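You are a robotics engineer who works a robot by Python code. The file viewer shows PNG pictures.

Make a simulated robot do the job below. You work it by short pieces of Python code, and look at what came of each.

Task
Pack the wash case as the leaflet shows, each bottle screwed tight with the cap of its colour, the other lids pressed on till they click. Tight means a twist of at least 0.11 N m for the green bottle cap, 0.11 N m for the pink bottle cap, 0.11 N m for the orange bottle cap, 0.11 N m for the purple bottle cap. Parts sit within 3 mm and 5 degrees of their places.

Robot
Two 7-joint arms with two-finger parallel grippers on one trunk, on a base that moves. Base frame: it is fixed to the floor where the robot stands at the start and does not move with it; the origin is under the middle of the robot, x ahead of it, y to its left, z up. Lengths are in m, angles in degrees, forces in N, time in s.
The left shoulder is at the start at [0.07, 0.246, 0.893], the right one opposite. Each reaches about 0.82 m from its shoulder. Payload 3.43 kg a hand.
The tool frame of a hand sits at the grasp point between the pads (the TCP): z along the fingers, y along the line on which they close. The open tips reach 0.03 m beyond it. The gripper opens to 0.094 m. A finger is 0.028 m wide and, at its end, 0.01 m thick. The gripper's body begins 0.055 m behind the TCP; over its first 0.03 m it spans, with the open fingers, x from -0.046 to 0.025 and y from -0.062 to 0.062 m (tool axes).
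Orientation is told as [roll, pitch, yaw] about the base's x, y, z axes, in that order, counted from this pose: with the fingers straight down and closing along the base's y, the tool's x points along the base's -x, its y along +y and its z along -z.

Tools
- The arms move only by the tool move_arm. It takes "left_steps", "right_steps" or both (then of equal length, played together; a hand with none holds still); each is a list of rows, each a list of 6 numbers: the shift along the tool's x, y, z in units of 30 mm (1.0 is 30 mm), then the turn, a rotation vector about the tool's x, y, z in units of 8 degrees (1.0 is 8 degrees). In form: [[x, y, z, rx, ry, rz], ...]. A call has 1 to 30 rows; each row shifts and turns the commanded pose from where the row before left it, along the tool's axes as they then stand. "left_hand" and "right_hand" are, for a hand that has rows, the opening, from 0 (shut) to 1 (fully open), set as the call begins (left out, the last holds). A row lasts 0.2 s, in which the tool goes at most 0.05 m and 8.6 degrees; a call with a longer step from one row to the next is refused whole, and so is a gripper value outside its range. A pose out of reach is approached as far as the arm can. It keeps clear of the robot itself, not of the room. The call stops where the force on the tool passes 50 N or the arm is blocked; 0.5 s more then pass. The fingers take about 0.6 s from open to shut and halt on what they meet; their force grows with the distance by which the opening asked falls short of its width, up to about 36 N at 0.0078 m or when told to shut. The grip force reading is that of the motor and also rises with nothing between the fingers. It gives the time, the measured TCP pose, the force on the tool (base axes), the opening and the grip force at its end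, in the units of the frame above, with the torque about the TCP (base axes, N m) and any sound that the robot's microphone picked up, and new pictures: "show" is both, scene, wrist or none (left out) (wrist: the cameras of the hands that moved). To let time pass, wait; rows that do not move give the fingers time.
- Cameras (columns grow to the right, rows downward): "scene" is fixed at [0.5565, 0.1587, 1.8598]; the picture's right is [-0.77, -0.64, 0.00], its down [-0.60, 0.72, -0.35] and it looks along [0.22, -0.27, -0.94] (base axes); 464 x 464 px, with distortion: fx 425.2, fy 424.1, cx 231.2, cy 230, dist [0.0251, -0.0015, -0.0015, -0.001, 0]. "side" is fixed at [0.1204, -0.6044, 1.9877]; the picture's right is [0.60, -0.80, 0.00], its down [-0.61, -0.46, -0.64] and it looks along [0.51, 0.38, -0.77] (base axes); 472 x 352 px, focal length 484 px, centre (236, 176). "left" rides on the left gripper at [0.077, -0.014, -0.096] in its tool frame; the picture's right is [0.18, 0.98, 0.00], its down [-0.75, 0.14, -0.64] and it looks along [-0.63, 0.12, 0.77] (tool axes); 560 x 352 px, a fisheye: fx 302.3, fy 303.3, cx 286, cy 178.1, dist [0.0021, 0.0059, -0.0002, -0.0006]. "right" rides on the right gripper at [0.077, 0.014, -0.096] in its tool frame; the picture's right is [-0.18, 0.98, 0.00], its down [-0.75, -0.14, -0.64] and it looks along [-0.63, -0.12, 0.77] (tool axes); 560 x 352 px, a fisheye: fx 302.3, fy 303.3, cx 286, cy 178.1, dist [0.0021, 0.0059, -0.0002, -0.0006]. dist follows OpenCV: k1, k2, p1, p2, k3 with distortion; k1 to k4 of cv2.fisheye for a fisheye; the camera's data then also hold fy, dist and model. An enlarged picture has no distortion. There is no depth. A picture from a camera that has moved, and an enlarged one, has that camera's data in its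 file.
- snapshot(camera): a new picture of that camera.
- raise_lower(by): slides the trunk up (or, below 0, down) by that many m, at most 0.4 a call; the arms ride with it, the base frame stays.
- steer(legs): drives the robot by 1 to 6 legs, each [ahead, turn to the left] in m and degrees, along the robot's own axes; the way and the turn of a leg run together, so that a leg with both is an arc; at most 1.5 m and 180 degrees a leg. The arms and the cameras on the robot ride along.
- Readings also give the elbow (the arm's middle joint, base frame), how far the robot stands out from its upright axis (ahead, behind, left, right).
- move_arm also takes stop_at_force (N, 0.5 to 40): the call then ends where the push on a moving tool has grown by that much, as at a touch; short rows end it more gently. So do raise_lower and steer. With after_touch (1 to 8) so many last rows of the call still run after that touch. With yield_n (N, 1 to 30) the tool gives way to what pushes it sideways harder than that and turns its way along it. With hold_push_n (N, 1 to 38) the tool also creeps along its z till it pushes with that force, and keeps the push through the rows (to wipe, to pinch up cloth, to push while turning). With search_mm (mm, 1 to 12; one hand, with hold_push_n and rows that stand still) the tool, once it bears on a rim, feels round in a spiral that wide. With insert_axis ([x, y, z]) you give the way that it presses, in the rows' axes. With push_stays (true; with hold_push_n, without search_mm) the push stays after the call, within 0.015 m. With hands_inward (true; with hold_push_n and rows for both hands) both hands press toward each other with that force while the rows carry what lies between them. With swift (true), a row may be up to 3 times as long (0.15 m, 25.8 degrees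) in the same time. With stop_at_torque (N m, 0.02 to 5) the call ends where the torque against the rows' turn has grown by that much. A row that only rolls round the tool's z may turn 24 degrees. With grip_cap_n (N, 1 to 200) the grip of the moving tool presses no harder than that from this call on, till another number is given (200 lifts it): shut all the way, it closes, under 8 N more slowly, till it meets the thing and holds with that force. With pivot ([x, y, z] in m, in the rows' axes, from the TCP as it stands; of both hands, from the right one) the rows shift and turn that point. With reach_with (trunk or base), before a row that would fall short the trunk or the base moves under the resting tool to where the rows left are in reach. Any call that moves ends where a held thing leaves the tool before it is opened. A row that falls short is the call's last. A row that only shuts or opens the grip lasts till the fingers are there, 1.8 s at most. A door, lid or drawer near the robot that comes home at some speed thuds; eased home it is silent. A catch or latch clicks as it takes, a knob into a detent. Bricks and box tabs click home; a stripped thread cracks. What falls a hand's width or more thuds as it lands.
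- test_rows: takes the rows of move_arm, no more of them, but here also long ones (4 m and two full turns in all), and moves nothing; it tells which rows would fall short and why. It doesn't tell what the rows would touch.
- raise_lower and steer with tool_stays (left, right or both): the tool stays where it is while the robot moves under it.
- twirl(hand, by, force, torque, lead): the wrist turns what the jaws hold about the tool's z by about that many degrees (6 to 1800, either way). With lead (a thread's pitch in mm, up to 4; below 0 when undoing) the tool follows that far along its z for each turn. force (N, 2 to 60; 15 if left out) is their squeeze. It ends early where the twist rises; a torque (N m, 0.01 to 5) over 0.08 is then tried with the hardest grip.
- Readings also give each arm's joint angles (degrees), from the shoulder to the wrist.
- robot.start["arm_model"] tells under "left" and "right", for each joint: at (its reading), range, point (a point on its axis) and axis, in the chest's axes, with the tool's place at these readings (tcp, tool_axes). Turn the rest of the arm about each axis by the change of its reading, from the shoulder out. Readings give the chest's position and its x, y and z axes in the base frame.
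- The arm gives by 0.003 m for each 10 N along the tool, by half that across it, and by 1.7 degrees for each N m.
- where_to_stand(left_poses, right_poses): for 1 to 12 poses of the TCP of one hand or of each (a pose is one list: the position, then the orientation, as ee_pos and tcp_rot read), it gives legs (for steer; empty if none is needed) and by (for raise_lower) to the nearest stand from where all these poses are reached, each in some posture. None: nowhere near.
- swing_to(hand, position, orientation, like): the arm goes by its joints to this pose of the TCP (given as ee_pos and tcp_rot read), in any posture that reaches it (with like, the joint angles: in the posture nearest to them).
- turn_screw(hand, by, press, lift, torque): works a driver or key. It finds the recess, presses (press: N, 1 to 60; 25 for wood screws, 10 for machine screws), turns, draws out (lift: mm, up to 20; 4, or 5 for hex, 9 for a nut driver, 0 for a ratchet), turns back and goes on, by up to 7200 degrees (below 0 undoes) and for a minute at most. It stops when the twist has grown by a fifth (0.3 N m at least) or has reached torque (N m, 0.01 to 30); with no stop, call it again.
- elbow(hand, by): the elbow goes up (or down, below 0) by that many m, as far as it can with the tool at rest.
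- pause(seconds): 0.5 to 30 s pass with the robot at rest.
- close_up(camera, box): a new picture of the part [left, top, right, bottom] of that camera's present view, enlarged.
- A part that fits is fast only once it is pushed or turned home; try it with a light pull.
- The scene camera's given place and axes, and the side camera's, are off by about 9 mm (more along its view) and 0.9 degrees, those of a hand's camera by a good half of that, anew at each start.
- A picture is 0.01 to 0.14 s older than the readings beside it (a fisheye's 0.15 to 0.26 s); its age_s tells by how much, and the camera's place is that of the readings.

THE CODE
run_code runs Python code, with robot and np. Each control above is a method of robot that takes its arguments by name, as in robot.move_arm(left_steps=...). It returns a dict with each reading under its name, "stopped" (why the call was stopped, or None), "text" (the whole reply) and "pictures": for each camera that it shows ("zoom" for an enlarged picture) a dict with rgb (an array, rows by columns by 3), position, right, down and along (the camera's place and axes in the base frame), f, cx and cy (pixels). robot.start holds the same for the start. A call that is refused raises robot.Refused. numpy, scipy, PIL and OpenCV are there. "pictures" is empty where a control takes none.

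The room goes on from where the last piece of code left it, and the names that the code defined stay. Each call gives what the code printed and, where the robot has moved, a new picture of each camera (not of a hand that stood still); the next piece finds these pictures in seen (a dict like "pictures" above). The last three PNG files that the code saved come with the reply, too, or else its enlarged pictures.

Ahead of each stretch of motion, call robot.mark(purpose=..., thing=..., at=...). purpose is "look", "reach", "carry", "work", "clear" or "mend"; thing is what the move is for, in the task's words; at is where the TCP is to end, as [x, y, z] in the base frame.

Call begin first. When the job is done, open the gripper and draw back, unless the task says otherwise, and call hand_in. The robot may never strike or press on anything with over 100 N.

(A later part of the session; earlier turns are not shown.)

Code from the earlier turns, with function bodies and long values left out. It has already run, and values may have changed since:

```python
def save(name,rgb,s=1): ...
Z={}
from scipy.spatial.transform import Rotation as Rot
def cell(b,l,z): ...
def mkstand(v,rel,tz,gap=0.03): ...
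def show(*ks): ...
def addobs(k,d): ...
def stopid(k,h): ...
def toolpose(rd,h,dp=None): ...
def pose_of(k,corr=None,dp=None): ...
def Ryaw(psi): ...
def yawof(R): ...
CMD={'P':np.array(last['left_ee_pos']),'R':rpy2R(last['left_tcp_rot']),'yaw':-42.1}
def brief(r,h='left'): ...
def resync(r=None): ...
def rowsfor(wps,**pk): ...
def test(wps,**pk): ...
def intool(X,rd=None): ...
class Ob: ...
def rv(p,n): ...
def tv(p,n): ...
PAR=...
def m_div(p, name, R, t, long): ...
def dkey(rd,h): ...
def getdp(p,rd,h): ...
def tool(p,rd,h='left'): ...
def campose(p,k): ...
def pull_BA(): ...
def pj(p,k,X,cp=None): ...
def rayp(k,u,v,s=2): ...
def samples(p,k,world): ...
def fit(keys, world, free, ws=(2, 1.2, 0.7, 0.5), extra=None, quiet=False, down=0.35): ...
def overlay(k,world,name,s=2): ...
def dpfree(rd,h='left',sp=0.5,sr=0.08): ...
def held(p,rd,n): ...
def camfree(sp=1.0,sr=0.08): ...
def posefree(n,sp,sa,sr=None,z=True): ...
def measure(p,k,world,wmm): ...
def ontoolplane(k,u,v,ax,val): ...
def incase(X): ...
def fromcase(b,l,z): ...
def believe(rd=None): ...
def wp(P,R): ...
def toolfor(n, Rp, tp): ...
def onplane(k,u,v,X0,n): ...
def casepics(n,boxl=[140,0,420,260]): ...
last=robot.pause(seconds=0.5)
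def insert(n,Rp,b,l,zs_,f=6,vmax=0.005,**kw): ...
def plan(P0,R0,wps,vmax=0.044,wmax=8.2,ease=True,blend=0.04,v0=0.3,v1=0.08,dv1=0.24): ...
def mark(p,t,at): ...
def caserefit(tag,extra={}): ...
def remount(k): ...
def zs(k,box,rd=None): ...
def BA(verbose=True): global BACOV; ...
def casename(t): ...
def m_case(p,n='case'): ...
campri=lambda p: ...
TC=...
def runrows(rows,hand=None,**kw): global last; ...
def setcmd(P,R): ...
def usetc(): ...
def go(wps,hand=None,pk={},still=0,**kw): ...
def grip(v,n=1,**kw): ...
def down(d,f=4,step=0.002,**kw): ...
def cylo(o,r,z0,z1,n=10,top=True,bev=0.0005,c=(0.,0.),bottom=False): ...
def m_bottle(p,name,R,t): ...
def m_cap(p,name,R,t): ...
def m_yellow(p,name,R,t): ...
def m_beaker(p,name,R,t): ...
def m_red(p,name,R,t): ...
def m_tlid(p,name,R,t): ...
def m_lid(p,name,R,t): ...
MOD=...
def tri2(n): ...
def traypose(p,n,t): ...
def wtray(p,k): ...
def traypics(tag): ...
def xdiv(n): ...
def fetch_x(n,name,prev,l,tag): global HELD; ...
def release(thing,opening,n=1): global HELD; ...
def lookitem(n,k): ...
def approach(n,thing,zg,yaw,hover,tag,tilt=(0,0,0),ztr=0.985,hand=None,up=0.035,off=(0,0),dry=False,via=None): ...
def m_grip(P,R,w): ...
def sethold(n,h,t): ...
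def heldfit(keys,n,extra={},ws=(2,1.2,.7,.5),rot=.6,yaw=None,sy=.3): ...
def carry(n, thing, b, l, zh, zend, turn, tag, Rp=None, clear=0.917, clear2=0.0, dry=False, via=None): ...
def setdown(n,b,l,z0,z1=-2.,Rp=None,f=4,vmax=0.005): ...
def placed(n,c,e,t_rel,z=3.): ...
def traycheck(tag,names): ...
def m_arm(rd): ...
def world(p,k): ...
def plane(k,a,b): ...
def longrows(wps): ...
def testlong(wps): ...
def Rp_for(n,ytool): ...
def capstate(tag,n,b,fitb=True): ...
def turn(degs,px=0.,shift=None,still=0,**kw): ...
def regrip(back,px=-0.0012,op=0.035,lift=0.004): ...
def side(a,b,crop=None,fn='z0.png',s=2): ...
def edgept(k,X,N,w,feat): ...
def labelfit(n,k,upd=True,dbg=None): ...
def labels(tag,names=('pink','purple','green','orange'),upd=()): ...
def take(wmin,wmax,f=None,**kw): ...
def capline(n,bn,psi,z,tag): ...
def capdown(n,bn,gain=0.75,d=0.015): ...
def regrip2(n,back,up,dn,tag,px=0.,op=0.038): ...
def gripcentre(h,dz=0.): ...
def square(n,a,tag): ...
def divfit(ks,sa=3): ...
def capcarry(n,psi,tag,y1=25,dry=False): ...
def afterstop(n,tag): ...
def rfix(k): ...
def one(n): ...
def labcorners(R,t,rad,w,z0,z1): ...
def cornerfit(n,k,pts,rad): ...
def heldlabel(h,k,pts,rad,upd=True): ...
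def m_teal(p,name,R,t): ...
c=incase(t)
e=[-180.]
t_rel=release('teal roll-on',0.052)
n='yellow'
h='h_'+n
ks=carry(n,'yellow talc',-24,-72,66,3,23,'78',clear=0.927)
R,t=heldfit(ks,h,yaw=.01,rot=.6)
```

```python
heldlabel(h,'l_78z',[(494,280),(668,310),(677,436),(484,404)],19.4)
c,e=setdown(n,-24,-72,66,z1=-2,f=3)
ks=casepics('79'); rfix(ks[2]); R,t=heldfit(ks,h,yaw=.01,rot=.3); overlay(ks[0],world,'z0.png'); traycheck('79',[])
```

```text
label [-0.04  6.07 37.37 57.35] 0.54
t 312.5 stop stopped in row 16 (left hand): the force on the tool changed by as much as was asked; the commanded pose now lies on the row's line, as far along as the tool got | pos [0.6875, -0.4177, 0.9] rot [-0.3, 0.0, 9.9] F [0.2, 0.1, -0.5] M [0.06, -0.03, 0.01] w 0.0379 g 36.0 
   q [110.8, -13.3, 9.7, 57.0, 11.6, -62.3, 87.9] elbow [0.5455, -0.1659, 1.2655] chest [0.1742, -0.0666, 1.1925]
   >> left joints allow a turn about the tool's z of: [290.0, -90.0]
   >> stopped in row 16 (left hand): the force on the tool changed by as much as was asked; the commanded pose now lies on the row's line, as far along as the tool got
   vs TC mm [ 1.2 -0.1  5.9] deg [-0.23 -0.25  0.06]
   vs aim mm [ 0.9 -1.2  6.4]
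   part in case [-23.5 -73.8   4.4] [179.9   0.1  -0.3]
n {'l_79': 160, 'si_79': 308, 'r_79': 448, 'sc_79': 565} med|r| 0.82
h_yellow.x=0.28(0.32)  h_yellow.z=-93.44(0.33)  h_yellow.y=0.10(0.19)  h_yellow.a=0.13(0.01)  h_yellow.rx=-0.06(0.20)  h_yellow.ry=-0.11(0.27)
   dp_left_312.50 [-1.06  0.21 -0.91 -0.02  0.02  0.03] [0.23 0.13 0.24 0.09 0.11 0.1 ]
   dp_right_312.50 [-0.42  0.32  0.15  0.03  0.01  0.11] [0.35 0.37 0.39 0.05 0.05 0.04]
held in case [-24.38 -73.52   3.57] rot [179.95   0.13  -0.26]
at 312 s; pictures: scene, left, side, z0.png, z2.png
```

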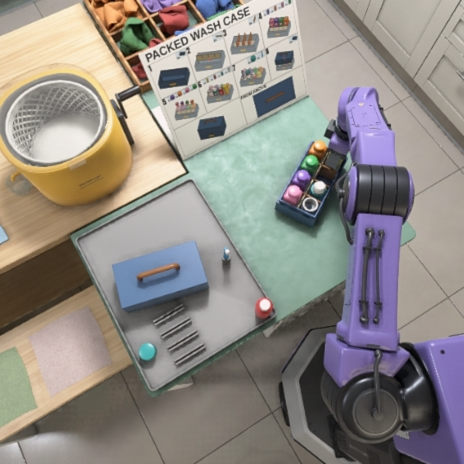

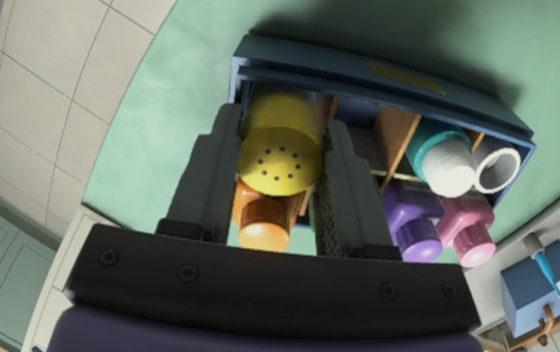

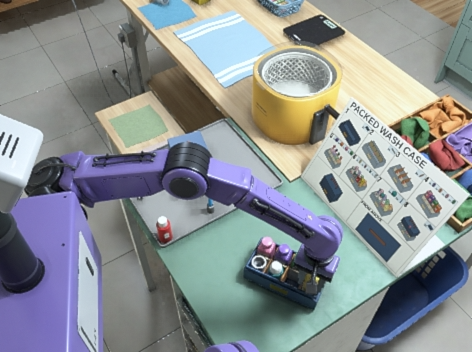

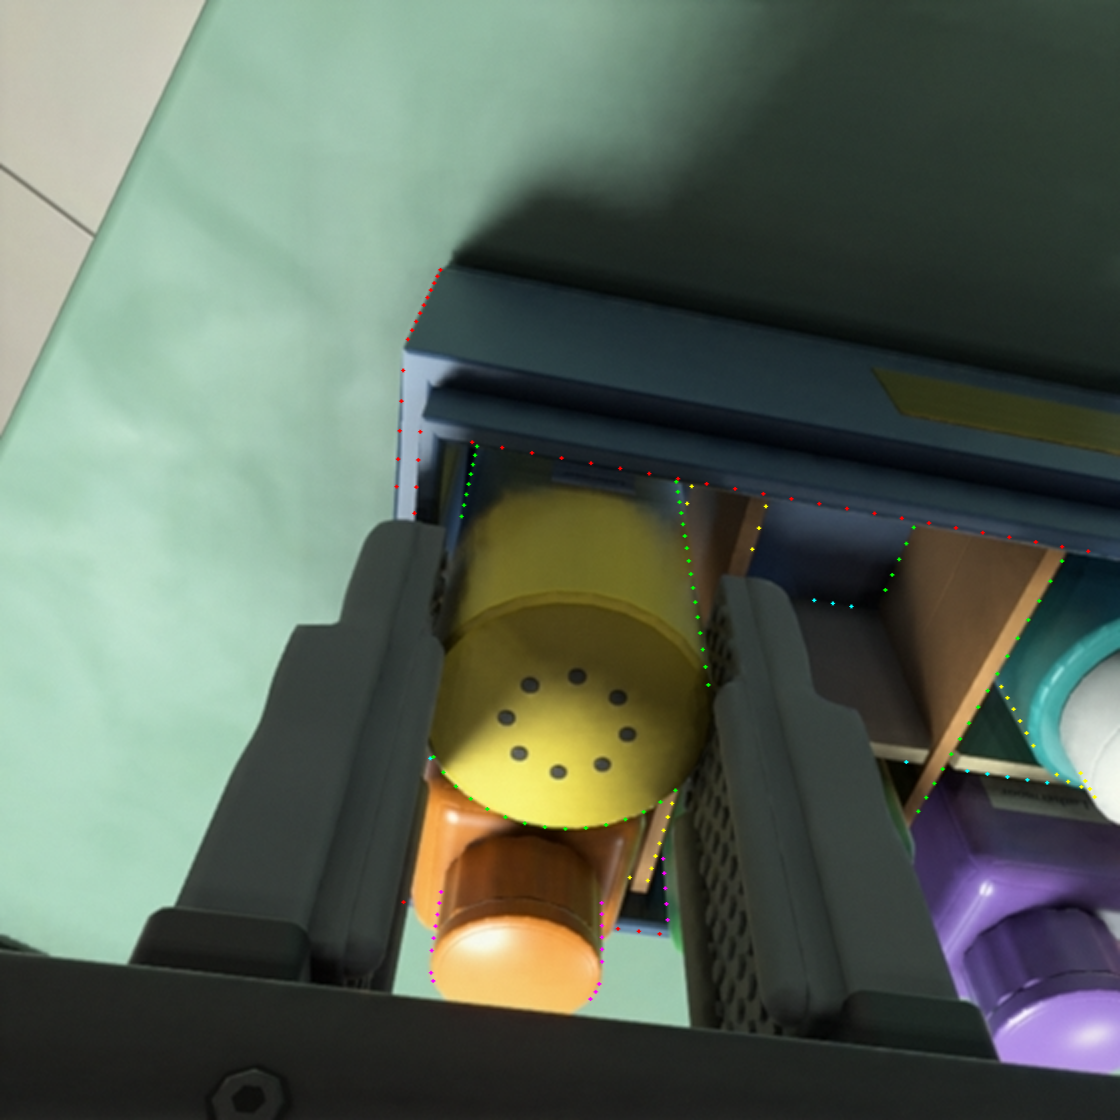

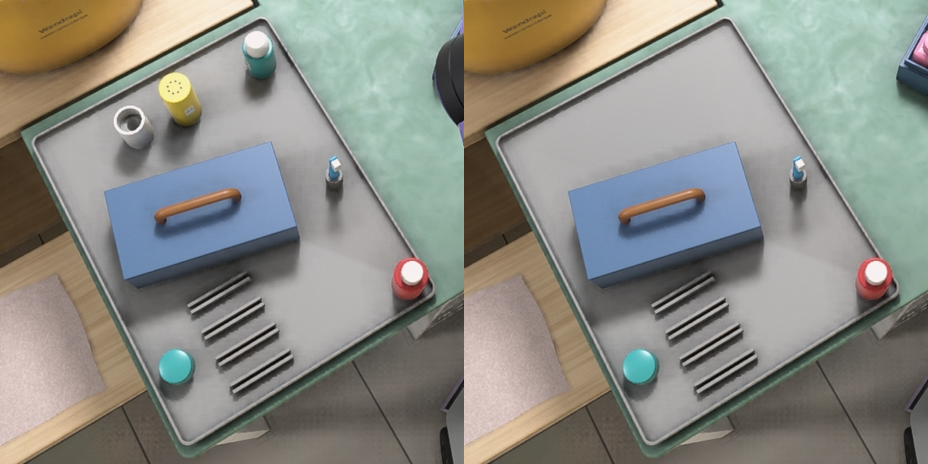

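```python
usetc(); P0=CMD['P'].copy(); y0=CMD['yaw']; X=traypose(PAR,'red',last['time'])[1]; print(X)
for psi in(-18,-35,0):
  for th in(0,10,15,20,25):
    Rt=Ryaw(psi)@Rot.from_rotvec(np.radians([0,th,0])).as_matrix(); G=X+[0,0,0.0755]-Rt@[0,0,0.03]
    w=[(P0+[0,0,0.07],y0,(0,0,0)),(np.r_[G[:2],0.975],psi,(0,th,0)),(G,psi,(0,th,0))]
    rows,P,R,Q=rowsfor(w); print(psi,th,len(rows),robot.test_rows(left_steps=rows)['text'][:330])
```

```text
[0.5932 0.0012 0.8053]
-18 0 16 left hand would fall short: row 12, 13 (row 12: joint 4 at its end (1 is at the shoulder); short by 0.042 m and 3.0 degrees; the last pose is in reach with the trunk moved by 0.05 m; with reach_with the robot looks for a place from which the rows are in reach)
-18 10 16 every row is in reach
-18 15 16 every row is in reach
-18 20 16 every row is in reach
-18 25 16 every row is in reach
-35 0 16 left hand would fall short: row 12, 13 (row 12: joint 1, 4 at its end (1 is at the shoulder); short by 0.042 m and 4.0 degrees; the last pose is in reach with the trunk moved by 0.05 m; with reach_with the robot looks for a place from which the rows are in reach)
-35 10 16 every row is in reach
-35 15 16 every row is in reach
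-35 20 16 every row is in reach
-35 25 16 every row is in reach
0 0 16 left hand would fall short: row 12, 13 (row 12: joint 4 at its end (1 is at the shoulder); short by 0.042 m and 1.0 degrees; the last pose is in reach with the trunk moved by 0.05 m; with reach_with the robot looks for a place from which the rows are in reach)
0 10 16 every row is in reach
0 15 16 every row is in reach
0 20 16 every row is in reach
0 25 16 every row is in reach
at 312 s; pictures: scene, side
```

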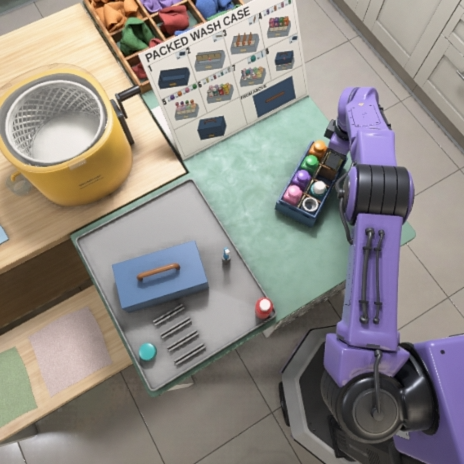

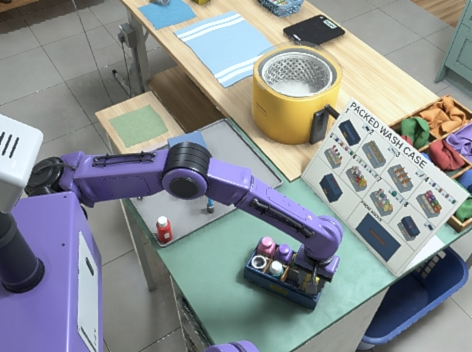

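```python
zs('r_79f',[500,150,560,215]); show('r_79f')
```

```text
at 312 s; pictures: z0.png
```

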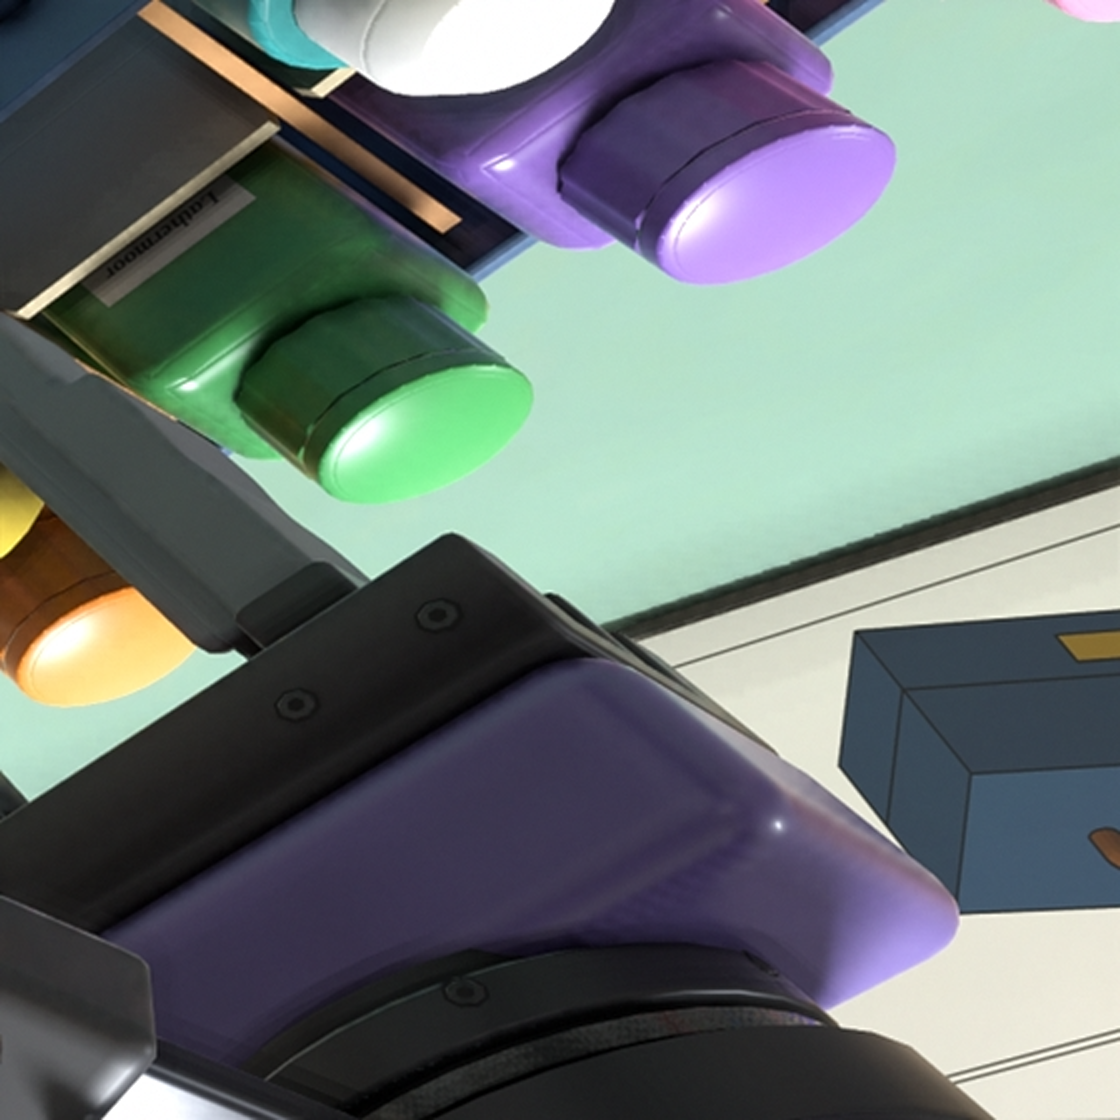

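```python
def fingerpts(w):
    w=w/2*1000; L=[]
    for s in(1,-1):
        for (x0,y0,z0),(x1,y1,z1) in[((-14,w,3),(14,w+10.5,30)),((-15,w,-50),(15,w+16,3))]:
            g=np.array(np.meshgrid(np.linspace(x0,x1,15),np.linspace(y0,y1,6),np.linspace(z0,z1,14))).reshape(3,-1).T; g[:,1]*=s; L.append(g)
    return np.concatenate(L)/1000
def sdcyl(Q,b,l,r,z1): 
    dr=np.hypot(Q[:,0]-b,Q[:,1]-l)-r; dz=Q[:,2]-z1; return np.where((dr>0)&(dz>0),np.hypot(dr,dz),np.maximum(dr,dz)).min()
def sdbox(Q,b,l,hb,hl,z1):
    d=np.stack([np.abs(Q[:,0]-b)-hb,np.abs(Q[:,1]-l)-hl,Q[:,2]-z1],1); return (np.linalg.norm(np.maximum(d,0),axis=1)+np.minimum(d.max(1),0)).min()
def gaps(P,R,w,skip=(),extra={}):
    Q=(P+fingerpts(w)@R.T-tv(PAR,'case'))@rv(PAR,'case')*1000; o={}
    for q in('pink','purple','green','orange'):
        b,l=PAR['c_%s.x'%q],PAR['c_%s.y'%q]; o[q]=sdbox(Q,b,l,18,18,73.2); o['cap_'+q]=sdcyl(Q,b,l,13.9,94.5)
    o['beaker']=sdcyl(Q,-24.4,72,19,63.3); o['teal']=sdcyl(Q,-24.3,24.2,19.1,63); o['tealhead']=sdcyl(Q,-24.3,24.2,15,84); o['yellow']=sdcyl(Q,-24.4,-72.5,19.1,91); o['red']=sdcyl(Q,-24,-24,19.2,73.7); o['redhead']=sdcyl(Q,-24,-24,12.1,92.5)
    o['rim']=min(sdbox(Q,-48.2,0,2,98,60),sdbox(Q,0,96,50,2,60))
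    for k,v in extra.items(): o[k]=sdcyl(Q,*v)
    return sorted([(round(v,1),k) for k,v in o.items() if k not in skip])[:3]
for psi in(-35,-20,-10,0,10,20,30):
    Rt=Ryaw(psi-50.8)@Rot.from_rotvec(np.radians([0,13,0])).as_matrix(); G=fromcase(-24,-24,3+75.5)-Rt@[0,0,0.03]
    print('red',psi,gaps(G,Rt,0.031,('red','redhead')))
for psi in(10,-10,-25,-35,-45,-60,-80,30,45,55,65):
    Rt=Ryaw(psi); print('tlid',psi,gaps(fromcase(-24.3,24.2,76+30),Rt,0.044,('teal','tealhead')),gaps(fromcase(-24.3,24.2,72+30),Rt,0.044,('teal','tealhead'))[:1])
```

```text
red -35 [(np.float64(6.0), 'green'), (np.float64(7.9), 'cap_green'), (np.float64(13.5), 'yellow')]
red -20 [(np.float64(3.1), 'green'), (np.float64(7.5), 'cap_green'), (np.float64(12.1), 'yellow')]
red -10 [(np.float64(2.4), 'green'), (np.float64(5.4), 'cap_green'), (np.float64(9.1), 'yellow')]
red 0 [(np.float64(2.3), 'green'), (np.float64(3.0), 'cap_green'), (np.float64(5.7), 'yellow')]
red 10 [(np.float64(1.6), 'yellow'), (np.float64(2.5), 'green'), (np.float64(2.8), 'cap_green')]
red 20 [(np.float64(-0.9), 'yellow'), (np.float64(3.5), 'green'), (np.float64(5.1), 'cap_green')]
red 30 [(np.float64(-1.5), 'yellow'), (np.float64(4.0), 'tealhead'), (np.float64(5.4), 'green')]
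tlid 10 [(np.float64(2.3), 'red'), (np.float64(3.6), 'redhead'), (np.float64(12.7), 'beaker')] [(np.float64(-1.7), 'red')]
tlid -10 [(np.float64(0.9), 'redhead'), (np.float64(2.3), 'red'), (np.float64(8.6), 'pink')] [(np.float64(-1.7), 'red')]
tlid -25 [(np.float64(2.3), 'red'), (np.float64(3.2), 'purple'), (np.float64(3.4), 'redhead')] [(np.float64(-1.7), 'red')]
tlid -35 [(np.float64(2.6), 'red'), (np.float64(2.8), 'purple'), (np.float64(7.4), 'cap_purple')] [(np.float64(-1.2), 'purple')]
tlid -45 [(np.float64(2.7), 'cap_purple'), (np.float64(2.8), 'purple'), (np.float64(6.9), 'red')] [(np.float64(-1.2), 'purple')]
tlid -60 [(np.float64(0.2), 'cap_purple'), (np.float64(2.8), 'purple'), (np.float64(8.5), 'pink')] [(np.float64(-1.2), 'purple')]
tlid -80 [(np.float64(2.8), 'purple'), (np.float64(2.9), 'cap_purple'), (np.float64(16.0), 'rim')] [(np.float64(-1.2), 'purple')]
tlid 30 [(np.float64(1.0), 'redhead'), (np.float64(2.3), 'red'), (np.float64(8.2), 'green')] [(np.float64(-1.7), 'red')]
tlid 45 [(np.float64(2.3), 'red'), (np.float64(3.0), 'redhead'), (np.float64(3.1), 'purple')] [(np.float64(-1.7), 'red')]
tlid 55 [(np.float64(2.4), 'red'), (np.float64(2.8), 'purple'), (np.float64(6.8), 'cap_purple')] [(np.float64(-1.2), 'purple')]
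tlid 65 [(np.float64(2.2), 'cap_purple'), (np.float64(2.8), 'purple'), (np.float64(6.5), 'red')] [(np.float64(-1.2), 'purple')]
at 312 s; pictures: none, as the robot has not moved
```

```python
s=TC['R'].T@(rv(PAR,'case')@[0.0003,0.0013,0.])/0.03
r=runrows([[*s,0,0,0]])
t_rel=release('yellow talc',0.048); placed('yellow',[-24.2,-72.3],[180.],t_rel)
approach('red','red can',0.0755,-30,0.026,'80',tilt=(0,13,0),ztr=0.98,up=0.04,off=(0.0018,0),dry=True)
approach('red','red can',0.0755,-30,0.026,'80',tilt=(0,13,0),ztr=0.98,up=0.04,off=(0.0018,0))
rfix('r_80a'); caserefit('80a',{'c_yellow.x':(None,1),'c_yellow.y':(None,1)}); zs('l_80z',[215,20,355,190]); save('z1.png',Z['l_80z']['rgb'],2)
```

```text
t 313.3 stop None | pos [0.6865, -0.4166, 0.8996] rot [-0.4, 0.0, 9.9] F [0.1, 0.0, -1.6] M [0.0, -0.04, 0.03] w 0.0379 g 35.3 
   q [111.2, -13.2, 9.7, 57.7, 11.5, -61.9, 87.6] elbow [0.5476, -0.1691, 1.269] chest [0.1744, -0.0668, 1.1925]
   >> left joints allow a turn about the tool's z of: [290.0, -90.0]
   vs TC mm [-1.1 -0.2 -0.4] deg [-0.29 -0.23  0.05]
t 313.8 stop None | pos [0.6866, -0.4166, 0.8997] rot [-0.3, 0.0, 9.9] F [-0.5, -0.2, -0.5] M [-0.04, 0.03, 0.02] w 0.048 g 0.1 
   q [111.1, -13.2, 9.7, 57.6, 11.5, -62.0, 87.7] elbow [0.5476, -0.1691, 1.269] chest [0.1743, -0.0667, 1.1926]
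   >> left joints allow a turn about the tool's z of: [290.0, -90.0]
   vs TC mm [-0.6 -0.2 -0.2] deg [-0.15 -0.18  0.05]
16 rows: every row is in reach
t 317.5 stop None | pos [0.6017, -0.002, 0.9357] rot [0.0, 13.3, -29.9] F [-0.1, -0.8, -0.2] M [-0.03, 0.0, -0.03] w 0.048 g 0.0 
   q [160.0, 23.1, -17.9, 139.9, -25.0, -36.3, 29.9] elbow [0.5627, 0.0793, 1.431] chest [0.1741, -0.0665, 1.1927]
   >> left joints allow a turn about the tool's z of: [230.0, -210.0]
   vs TC mm [1.1 1.1 0. ] deg [0.15 0.26 0.1 ]
   vs aim mm [1.1 1.1 0. ]
n {'l_80': 71} med|r| 0.53
t_red.x=594.47(0.16)  t_red.y=0.19(0.10)
   dp_left_317.50 [ 0.    0.    0.08  0.   -0.   -0.  ] [0.01 0.01 0.4  0.01 0.01 0.01]
   moved by [-0.5007 -0.5518]
n {'sc_80a': 609, 'si_80a': 579, 'r_80a': 530} med|r| 0.81
case.x=697.35(0.04)  case.y=-341.48(0.05)  case.a=10.07(0.04)  c_yellow.x=-24.04(0.14)  c_yellow.y=-71.69(0.12)
   dp_right_317.50 [-0.15  0.3   0.07  0.   -0.01  0.1 ] [0.33 0.37 0.38 0.05 0.05 0.04]
at 317 s; pictures: scene, left, side, z0.png, z1.png
```

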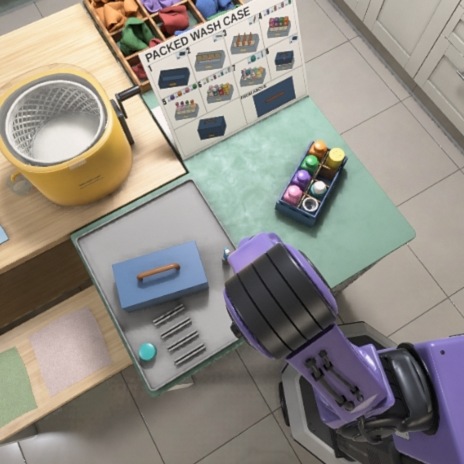

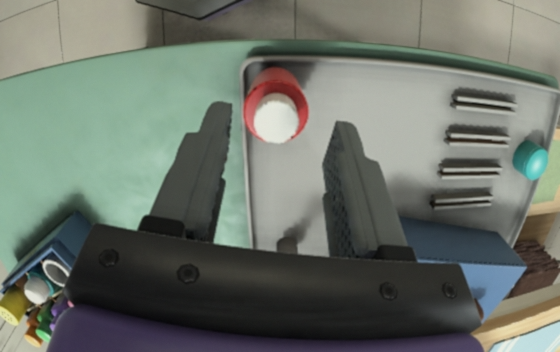

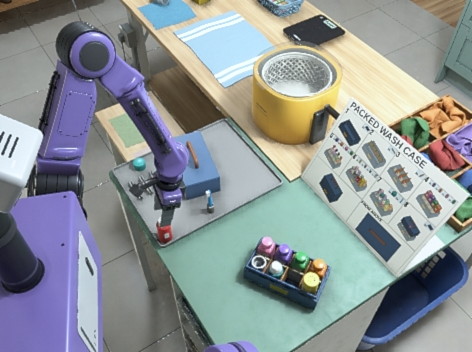

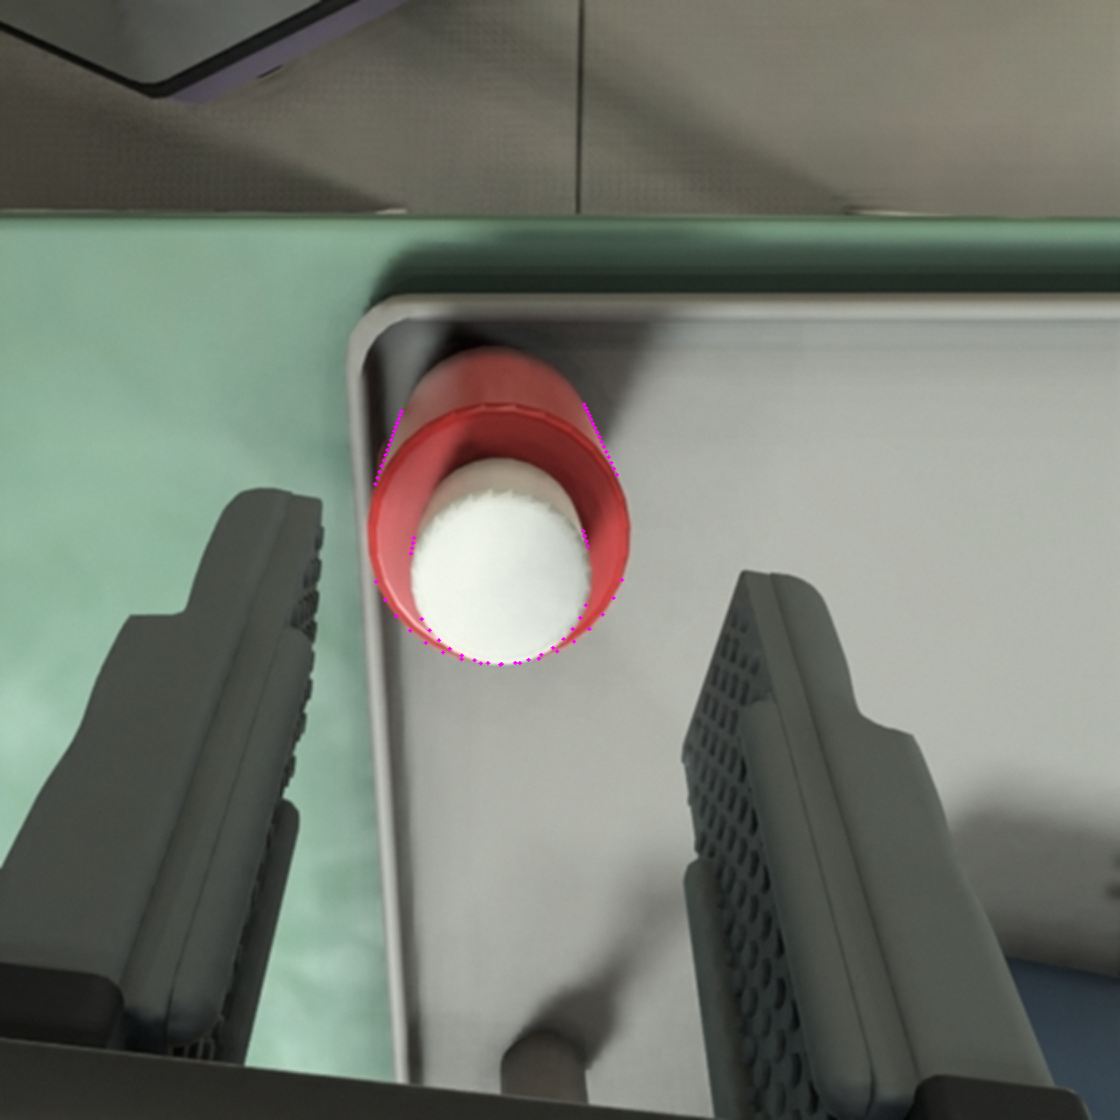

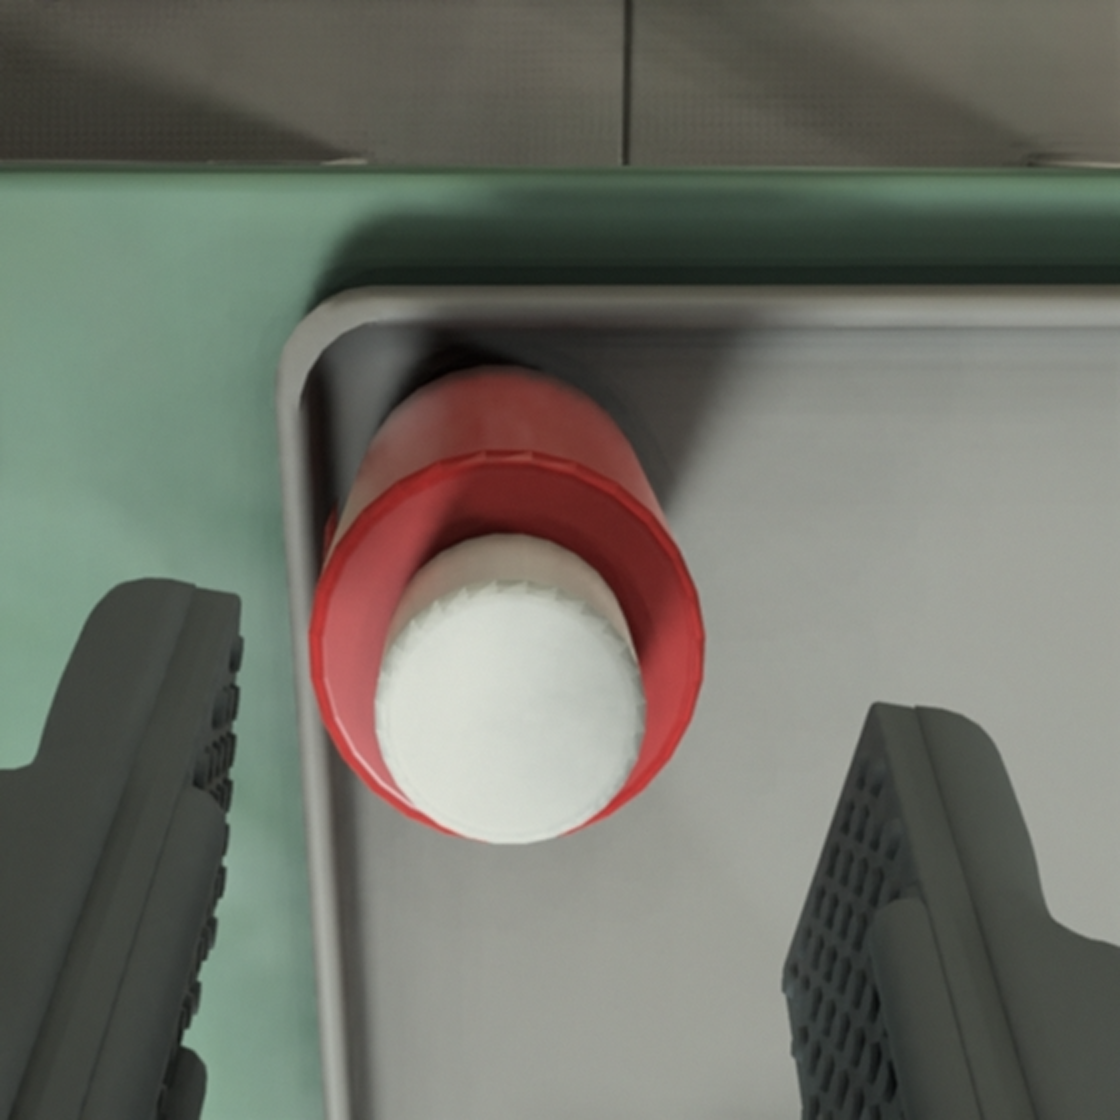

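```python
take(0.020,0.026); n='red'; h='h_'+n
zs('si_81z',[150,205,180,255]); zs('l_81z',[215,40,355,200])
carry(n,'red can',-24,-24,66,3,-51,'82',clear=0.927,dry=True); show('l_81z','si_81z')
```

```text
t 318.9 stop None | pos [0.5984, -0.0041, 0.9103] rot [-0.1, 12.8, -30.0] F [0.2, -0.5, 0.5] M [-0.01, -0.02, 0.04] w 0.048 g 0.1 
   q [153.3, 22.9, -16.7, 139.0, -28.2, -29.3, 29.8] elbow [0.5796, 0.0623, 1.4135] chest [0.1743, -0.0666, 1.1927]
   >> left joints allow a turn about the tool's z of: [240.0, -210.0]
   vs TC mm [-1.   0.3  0.8] deg [-0.06  0.1   0.11]
   vs aim mm [-1.7 -0.5  0.6]
t 319.7 stop None | pos [0.5987, -0.0043, 0.9106] rot [0.0, 12.7, -29.9] F [0.1, -0.2, 0.3] M [0.0, 0.0, -0.02] w 0.0223 g 35.8 
   q [153.3, 22.9, -16.7, 138.9, -28.1, -29.5, 29.8] elbow [0.5796, 0.0623, 1.4135] chest [0.1743, -0.0666, 1.1927]
   >> left joints allow a turn about the tool's z of: [240.0, -210.0]
   vs TC mm [-0.4  0.   0.8] deg [-0.01 -0.05  0.17]
in hand [ -15.7   -1.3 -104.4] [ 0.  12.7 90.8]
hover (array([ 0.6791, -0.3769,  0.9733]), np.float64(-80.77137965313314), array([ 0. , 12.7, -0. ]))
16 rows: every row is in reach
at 320 s; pictures: scene, left, side, z0.png, z1.png
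```

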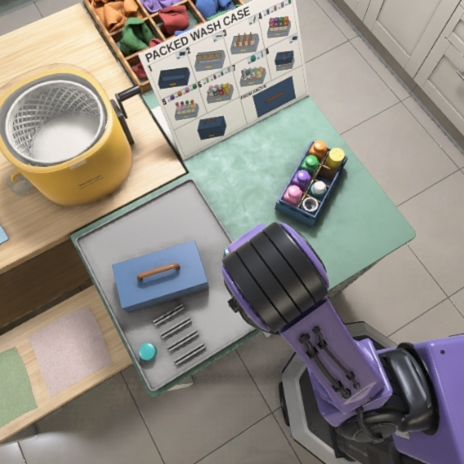

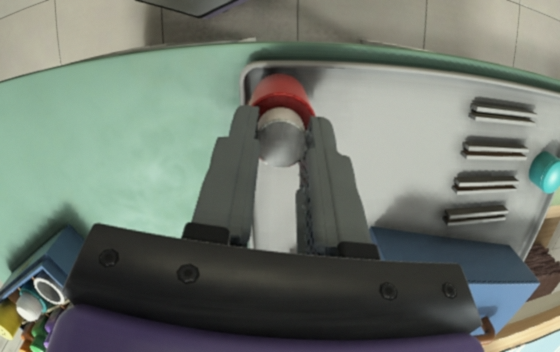

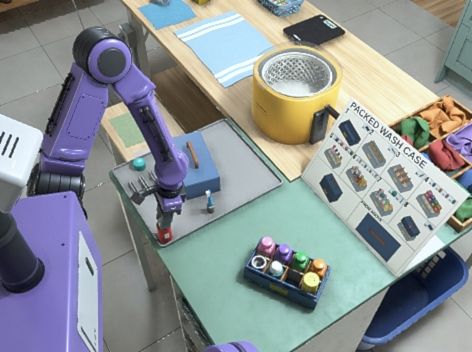

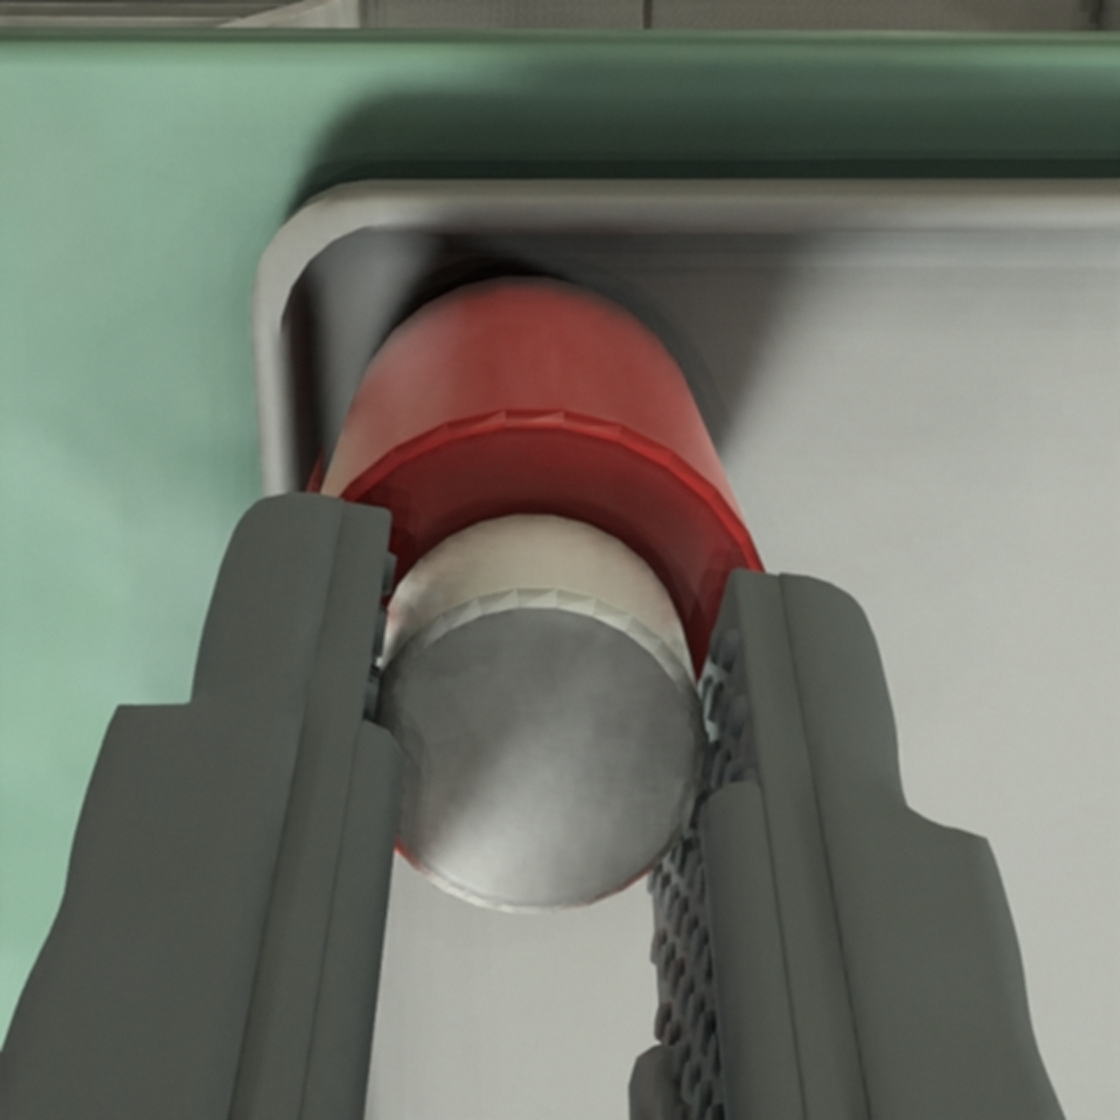

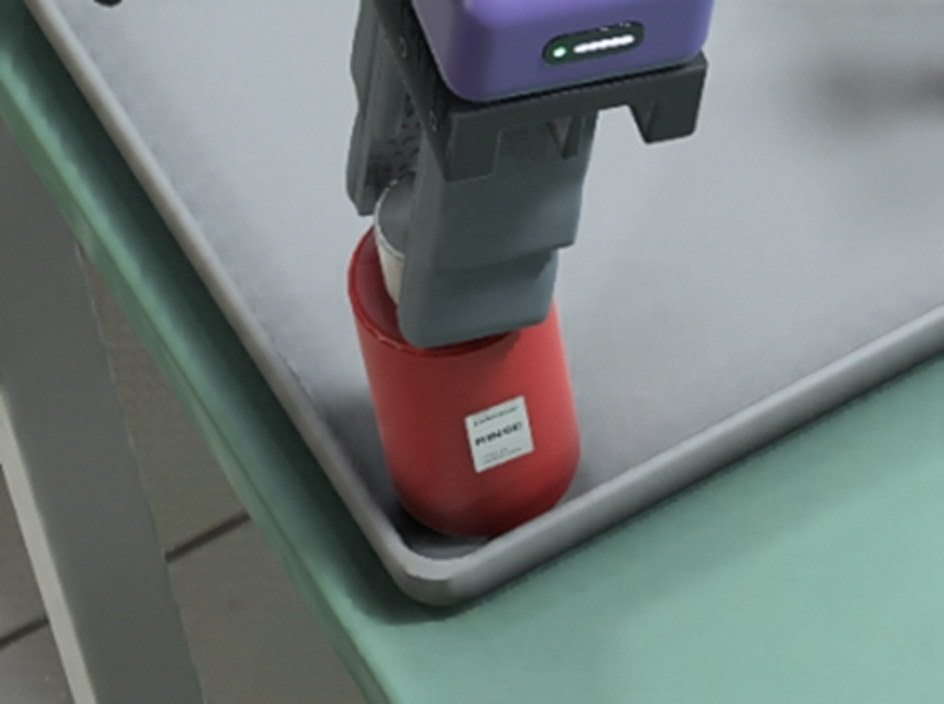

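```python
ks=carry(n,'red rinse bottle',-24,-24,66,3,-51,'82',clear=0.927)
rfix(ks[2]); R,t=heldfit(ks,h,yaw=.01,rot=.8); zs('r_82z',[488,140,552,200]); overlay(ks[0],world,'z0.png'); save('z1.png',Z['r_82z']['rgb'],2); overlay(ks[1],world,'z2.png')
```

```text
hover (array([ 0.6791, -0.3769,  0.9733]), np.float64(-80.77137965313314), array([ 0. , 12.7, -0. ]))
t 323.5 stop None | pos [0.6791, -0.3768, 0.9734] rot [0.1, 12.9, -80.6] F [-0.5, -0.2, -0.4] M [0.01, -0.02, -0.01] w 0.0223 g 36.2 
   q [120.4, -13.3, 10.3, 61.1, 16.5, -83.5, 5.7] elbow [0.5342, -0.1569, 1.3078] chest [0.1745, -0.0669, 1.1922]
   >> left joints allow a turn about the tool's z of: [240.0, -60.0]
   vs TC mm [-0.   0.1  0.1] deg [ 0.21 -0.06  0.15]
   vs aim mm [-0.   0.1  0.1]
n {'l_82': 386, 'si_82': 485, 'r_82': 507, 'sc_82': 612} med|r| 0.94
h_red.x=-15.79(0.25)  h_red.z=-104.25(0.46)  h_red.y=-0.03(0.22)  h_red.a=90.85(0.01)  h_red.rx=0.25(0.31)  h_red.ry=12.45(0.22)
   dp_left_323.50 [ 0.02  1.84  1.85  0.13 -0.    0.02] [0.23 0.21 0.28 0.09 0.1  0.07]
   dp_right_323.50 [-0.46  0.37  0.2   0.03  0.01  0.1 ] [0.33 0.36 0.38 0.05 0.05 0.04]
held in case [-23.45 -21.66  68.05] rot [-179.8     0.12    0.59]
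at 324 s; pictures: scene, left, side, z0.png, z1.png, z2.png
```

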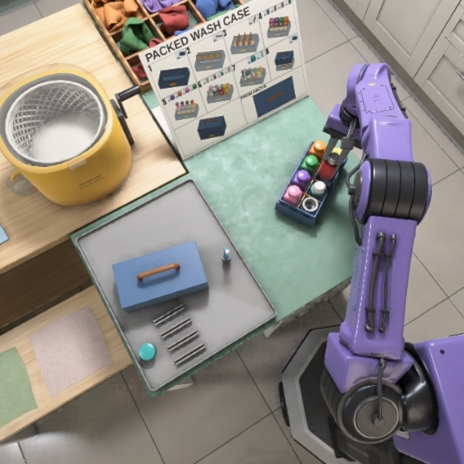

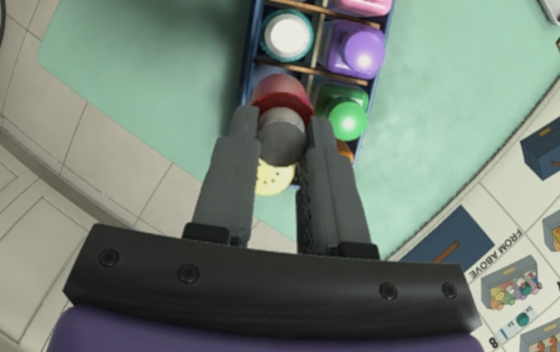

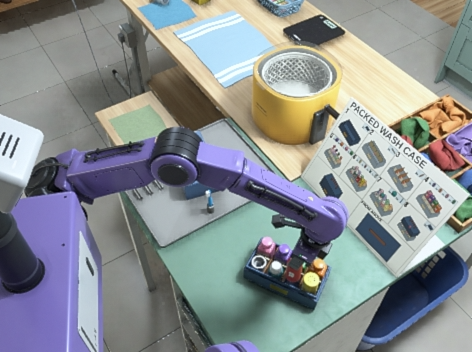

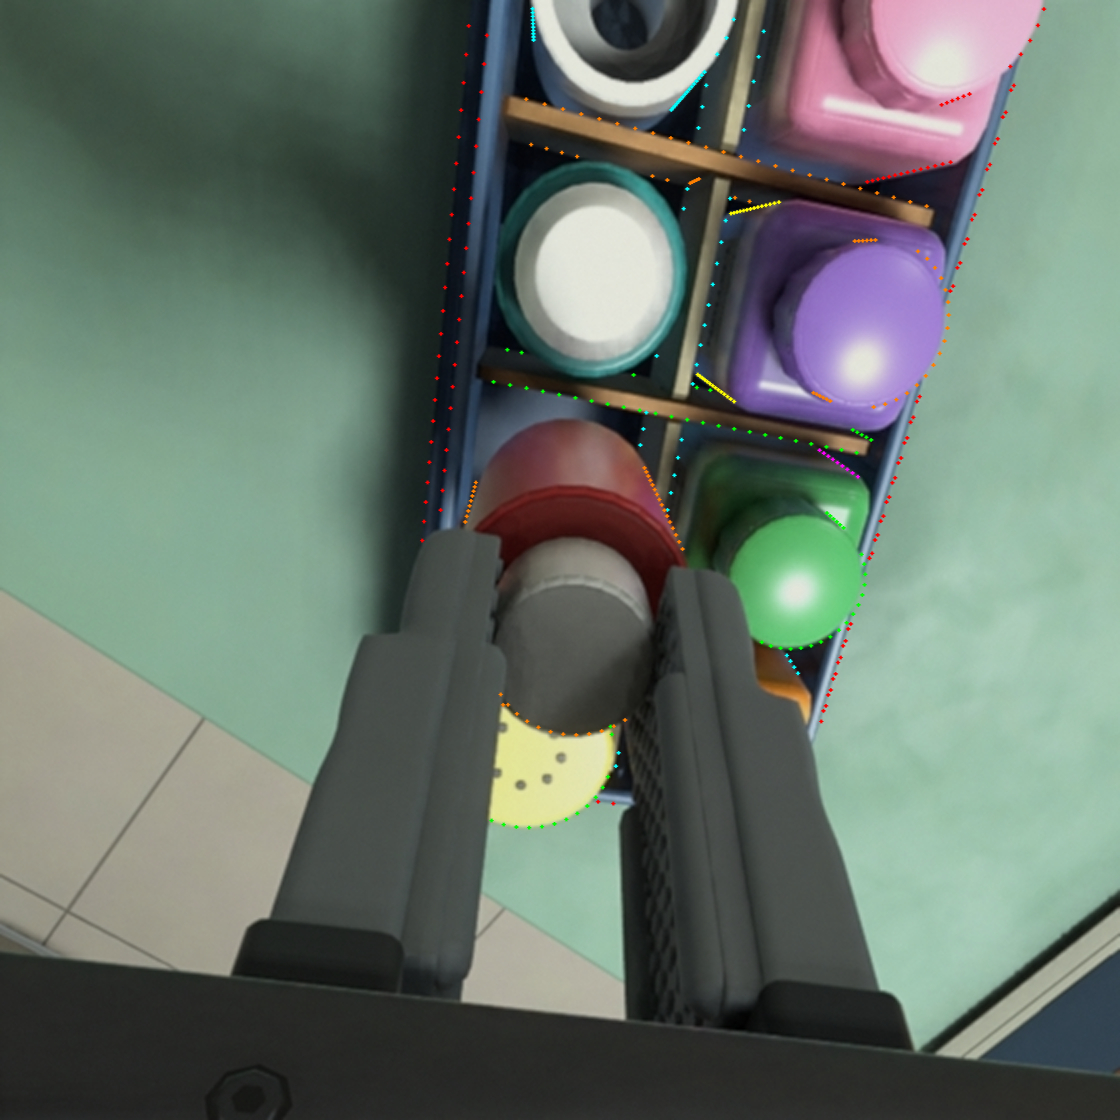

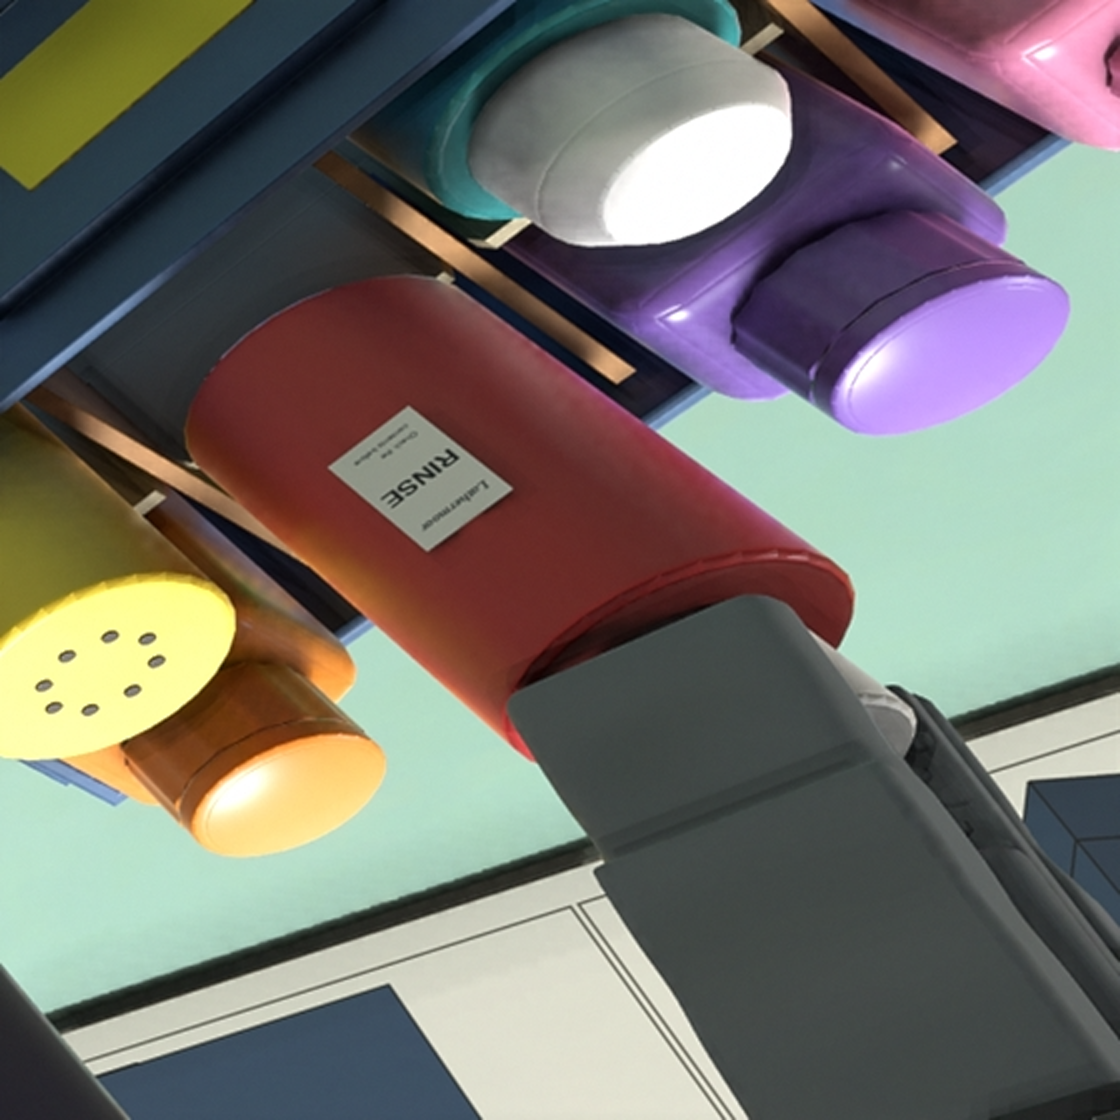

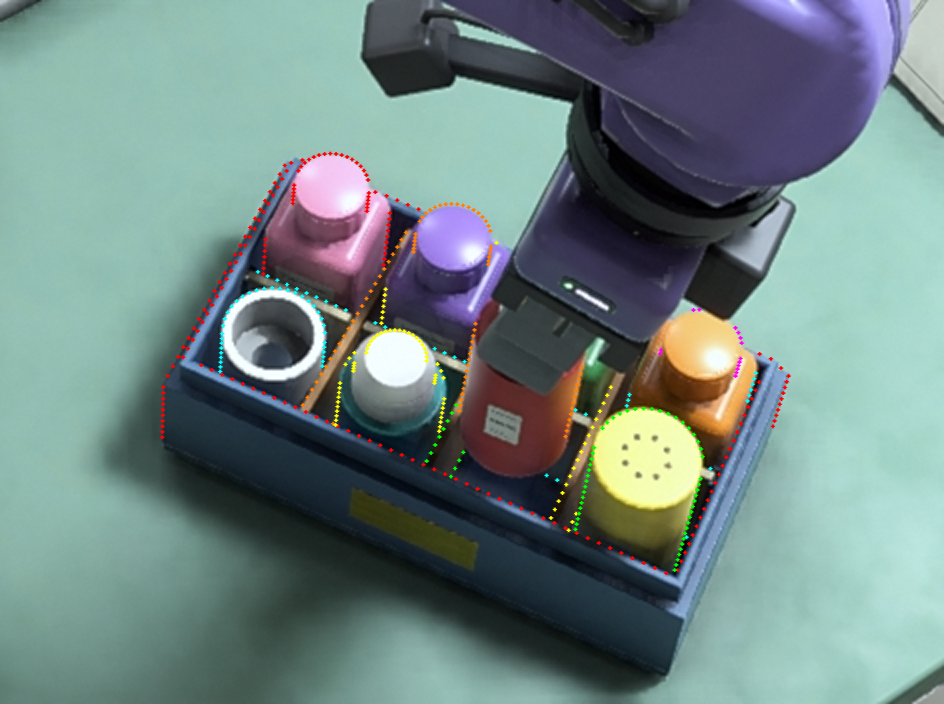

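```python
heldlabel(h,'r_82z',[(409,406),(513,488),(429,551),(329,465)],19.4)
rd=last; keep={q:PAR[q] for q in dpfree(rd,'left')}
fit(['si_82','sc_82'],world,dpfree(rd,'left',1.,.05),ws=(2,1.2,.7,.5)); R,t=held(PAR,rd,h); print(incase(t).round(2), [Z[k].get('age_s') for k in ks])
```

```text
label [ 1.78  5.85 31.44 51.25] 0.66
n {'si_82': 479, 'sc_82': 616} med|r| 0.97

   dp_left_323.50 [ 0.08  0.96 -0.26  0.   -0.   -0.  ] [0.23 0.26 0.75 0.05 0.05 0.05]
[-23.59 -22.76  65.92] [0.194, 0.026, 0.237, 0.036]
at 324 s; pictures: none, as the robot has not moved
```

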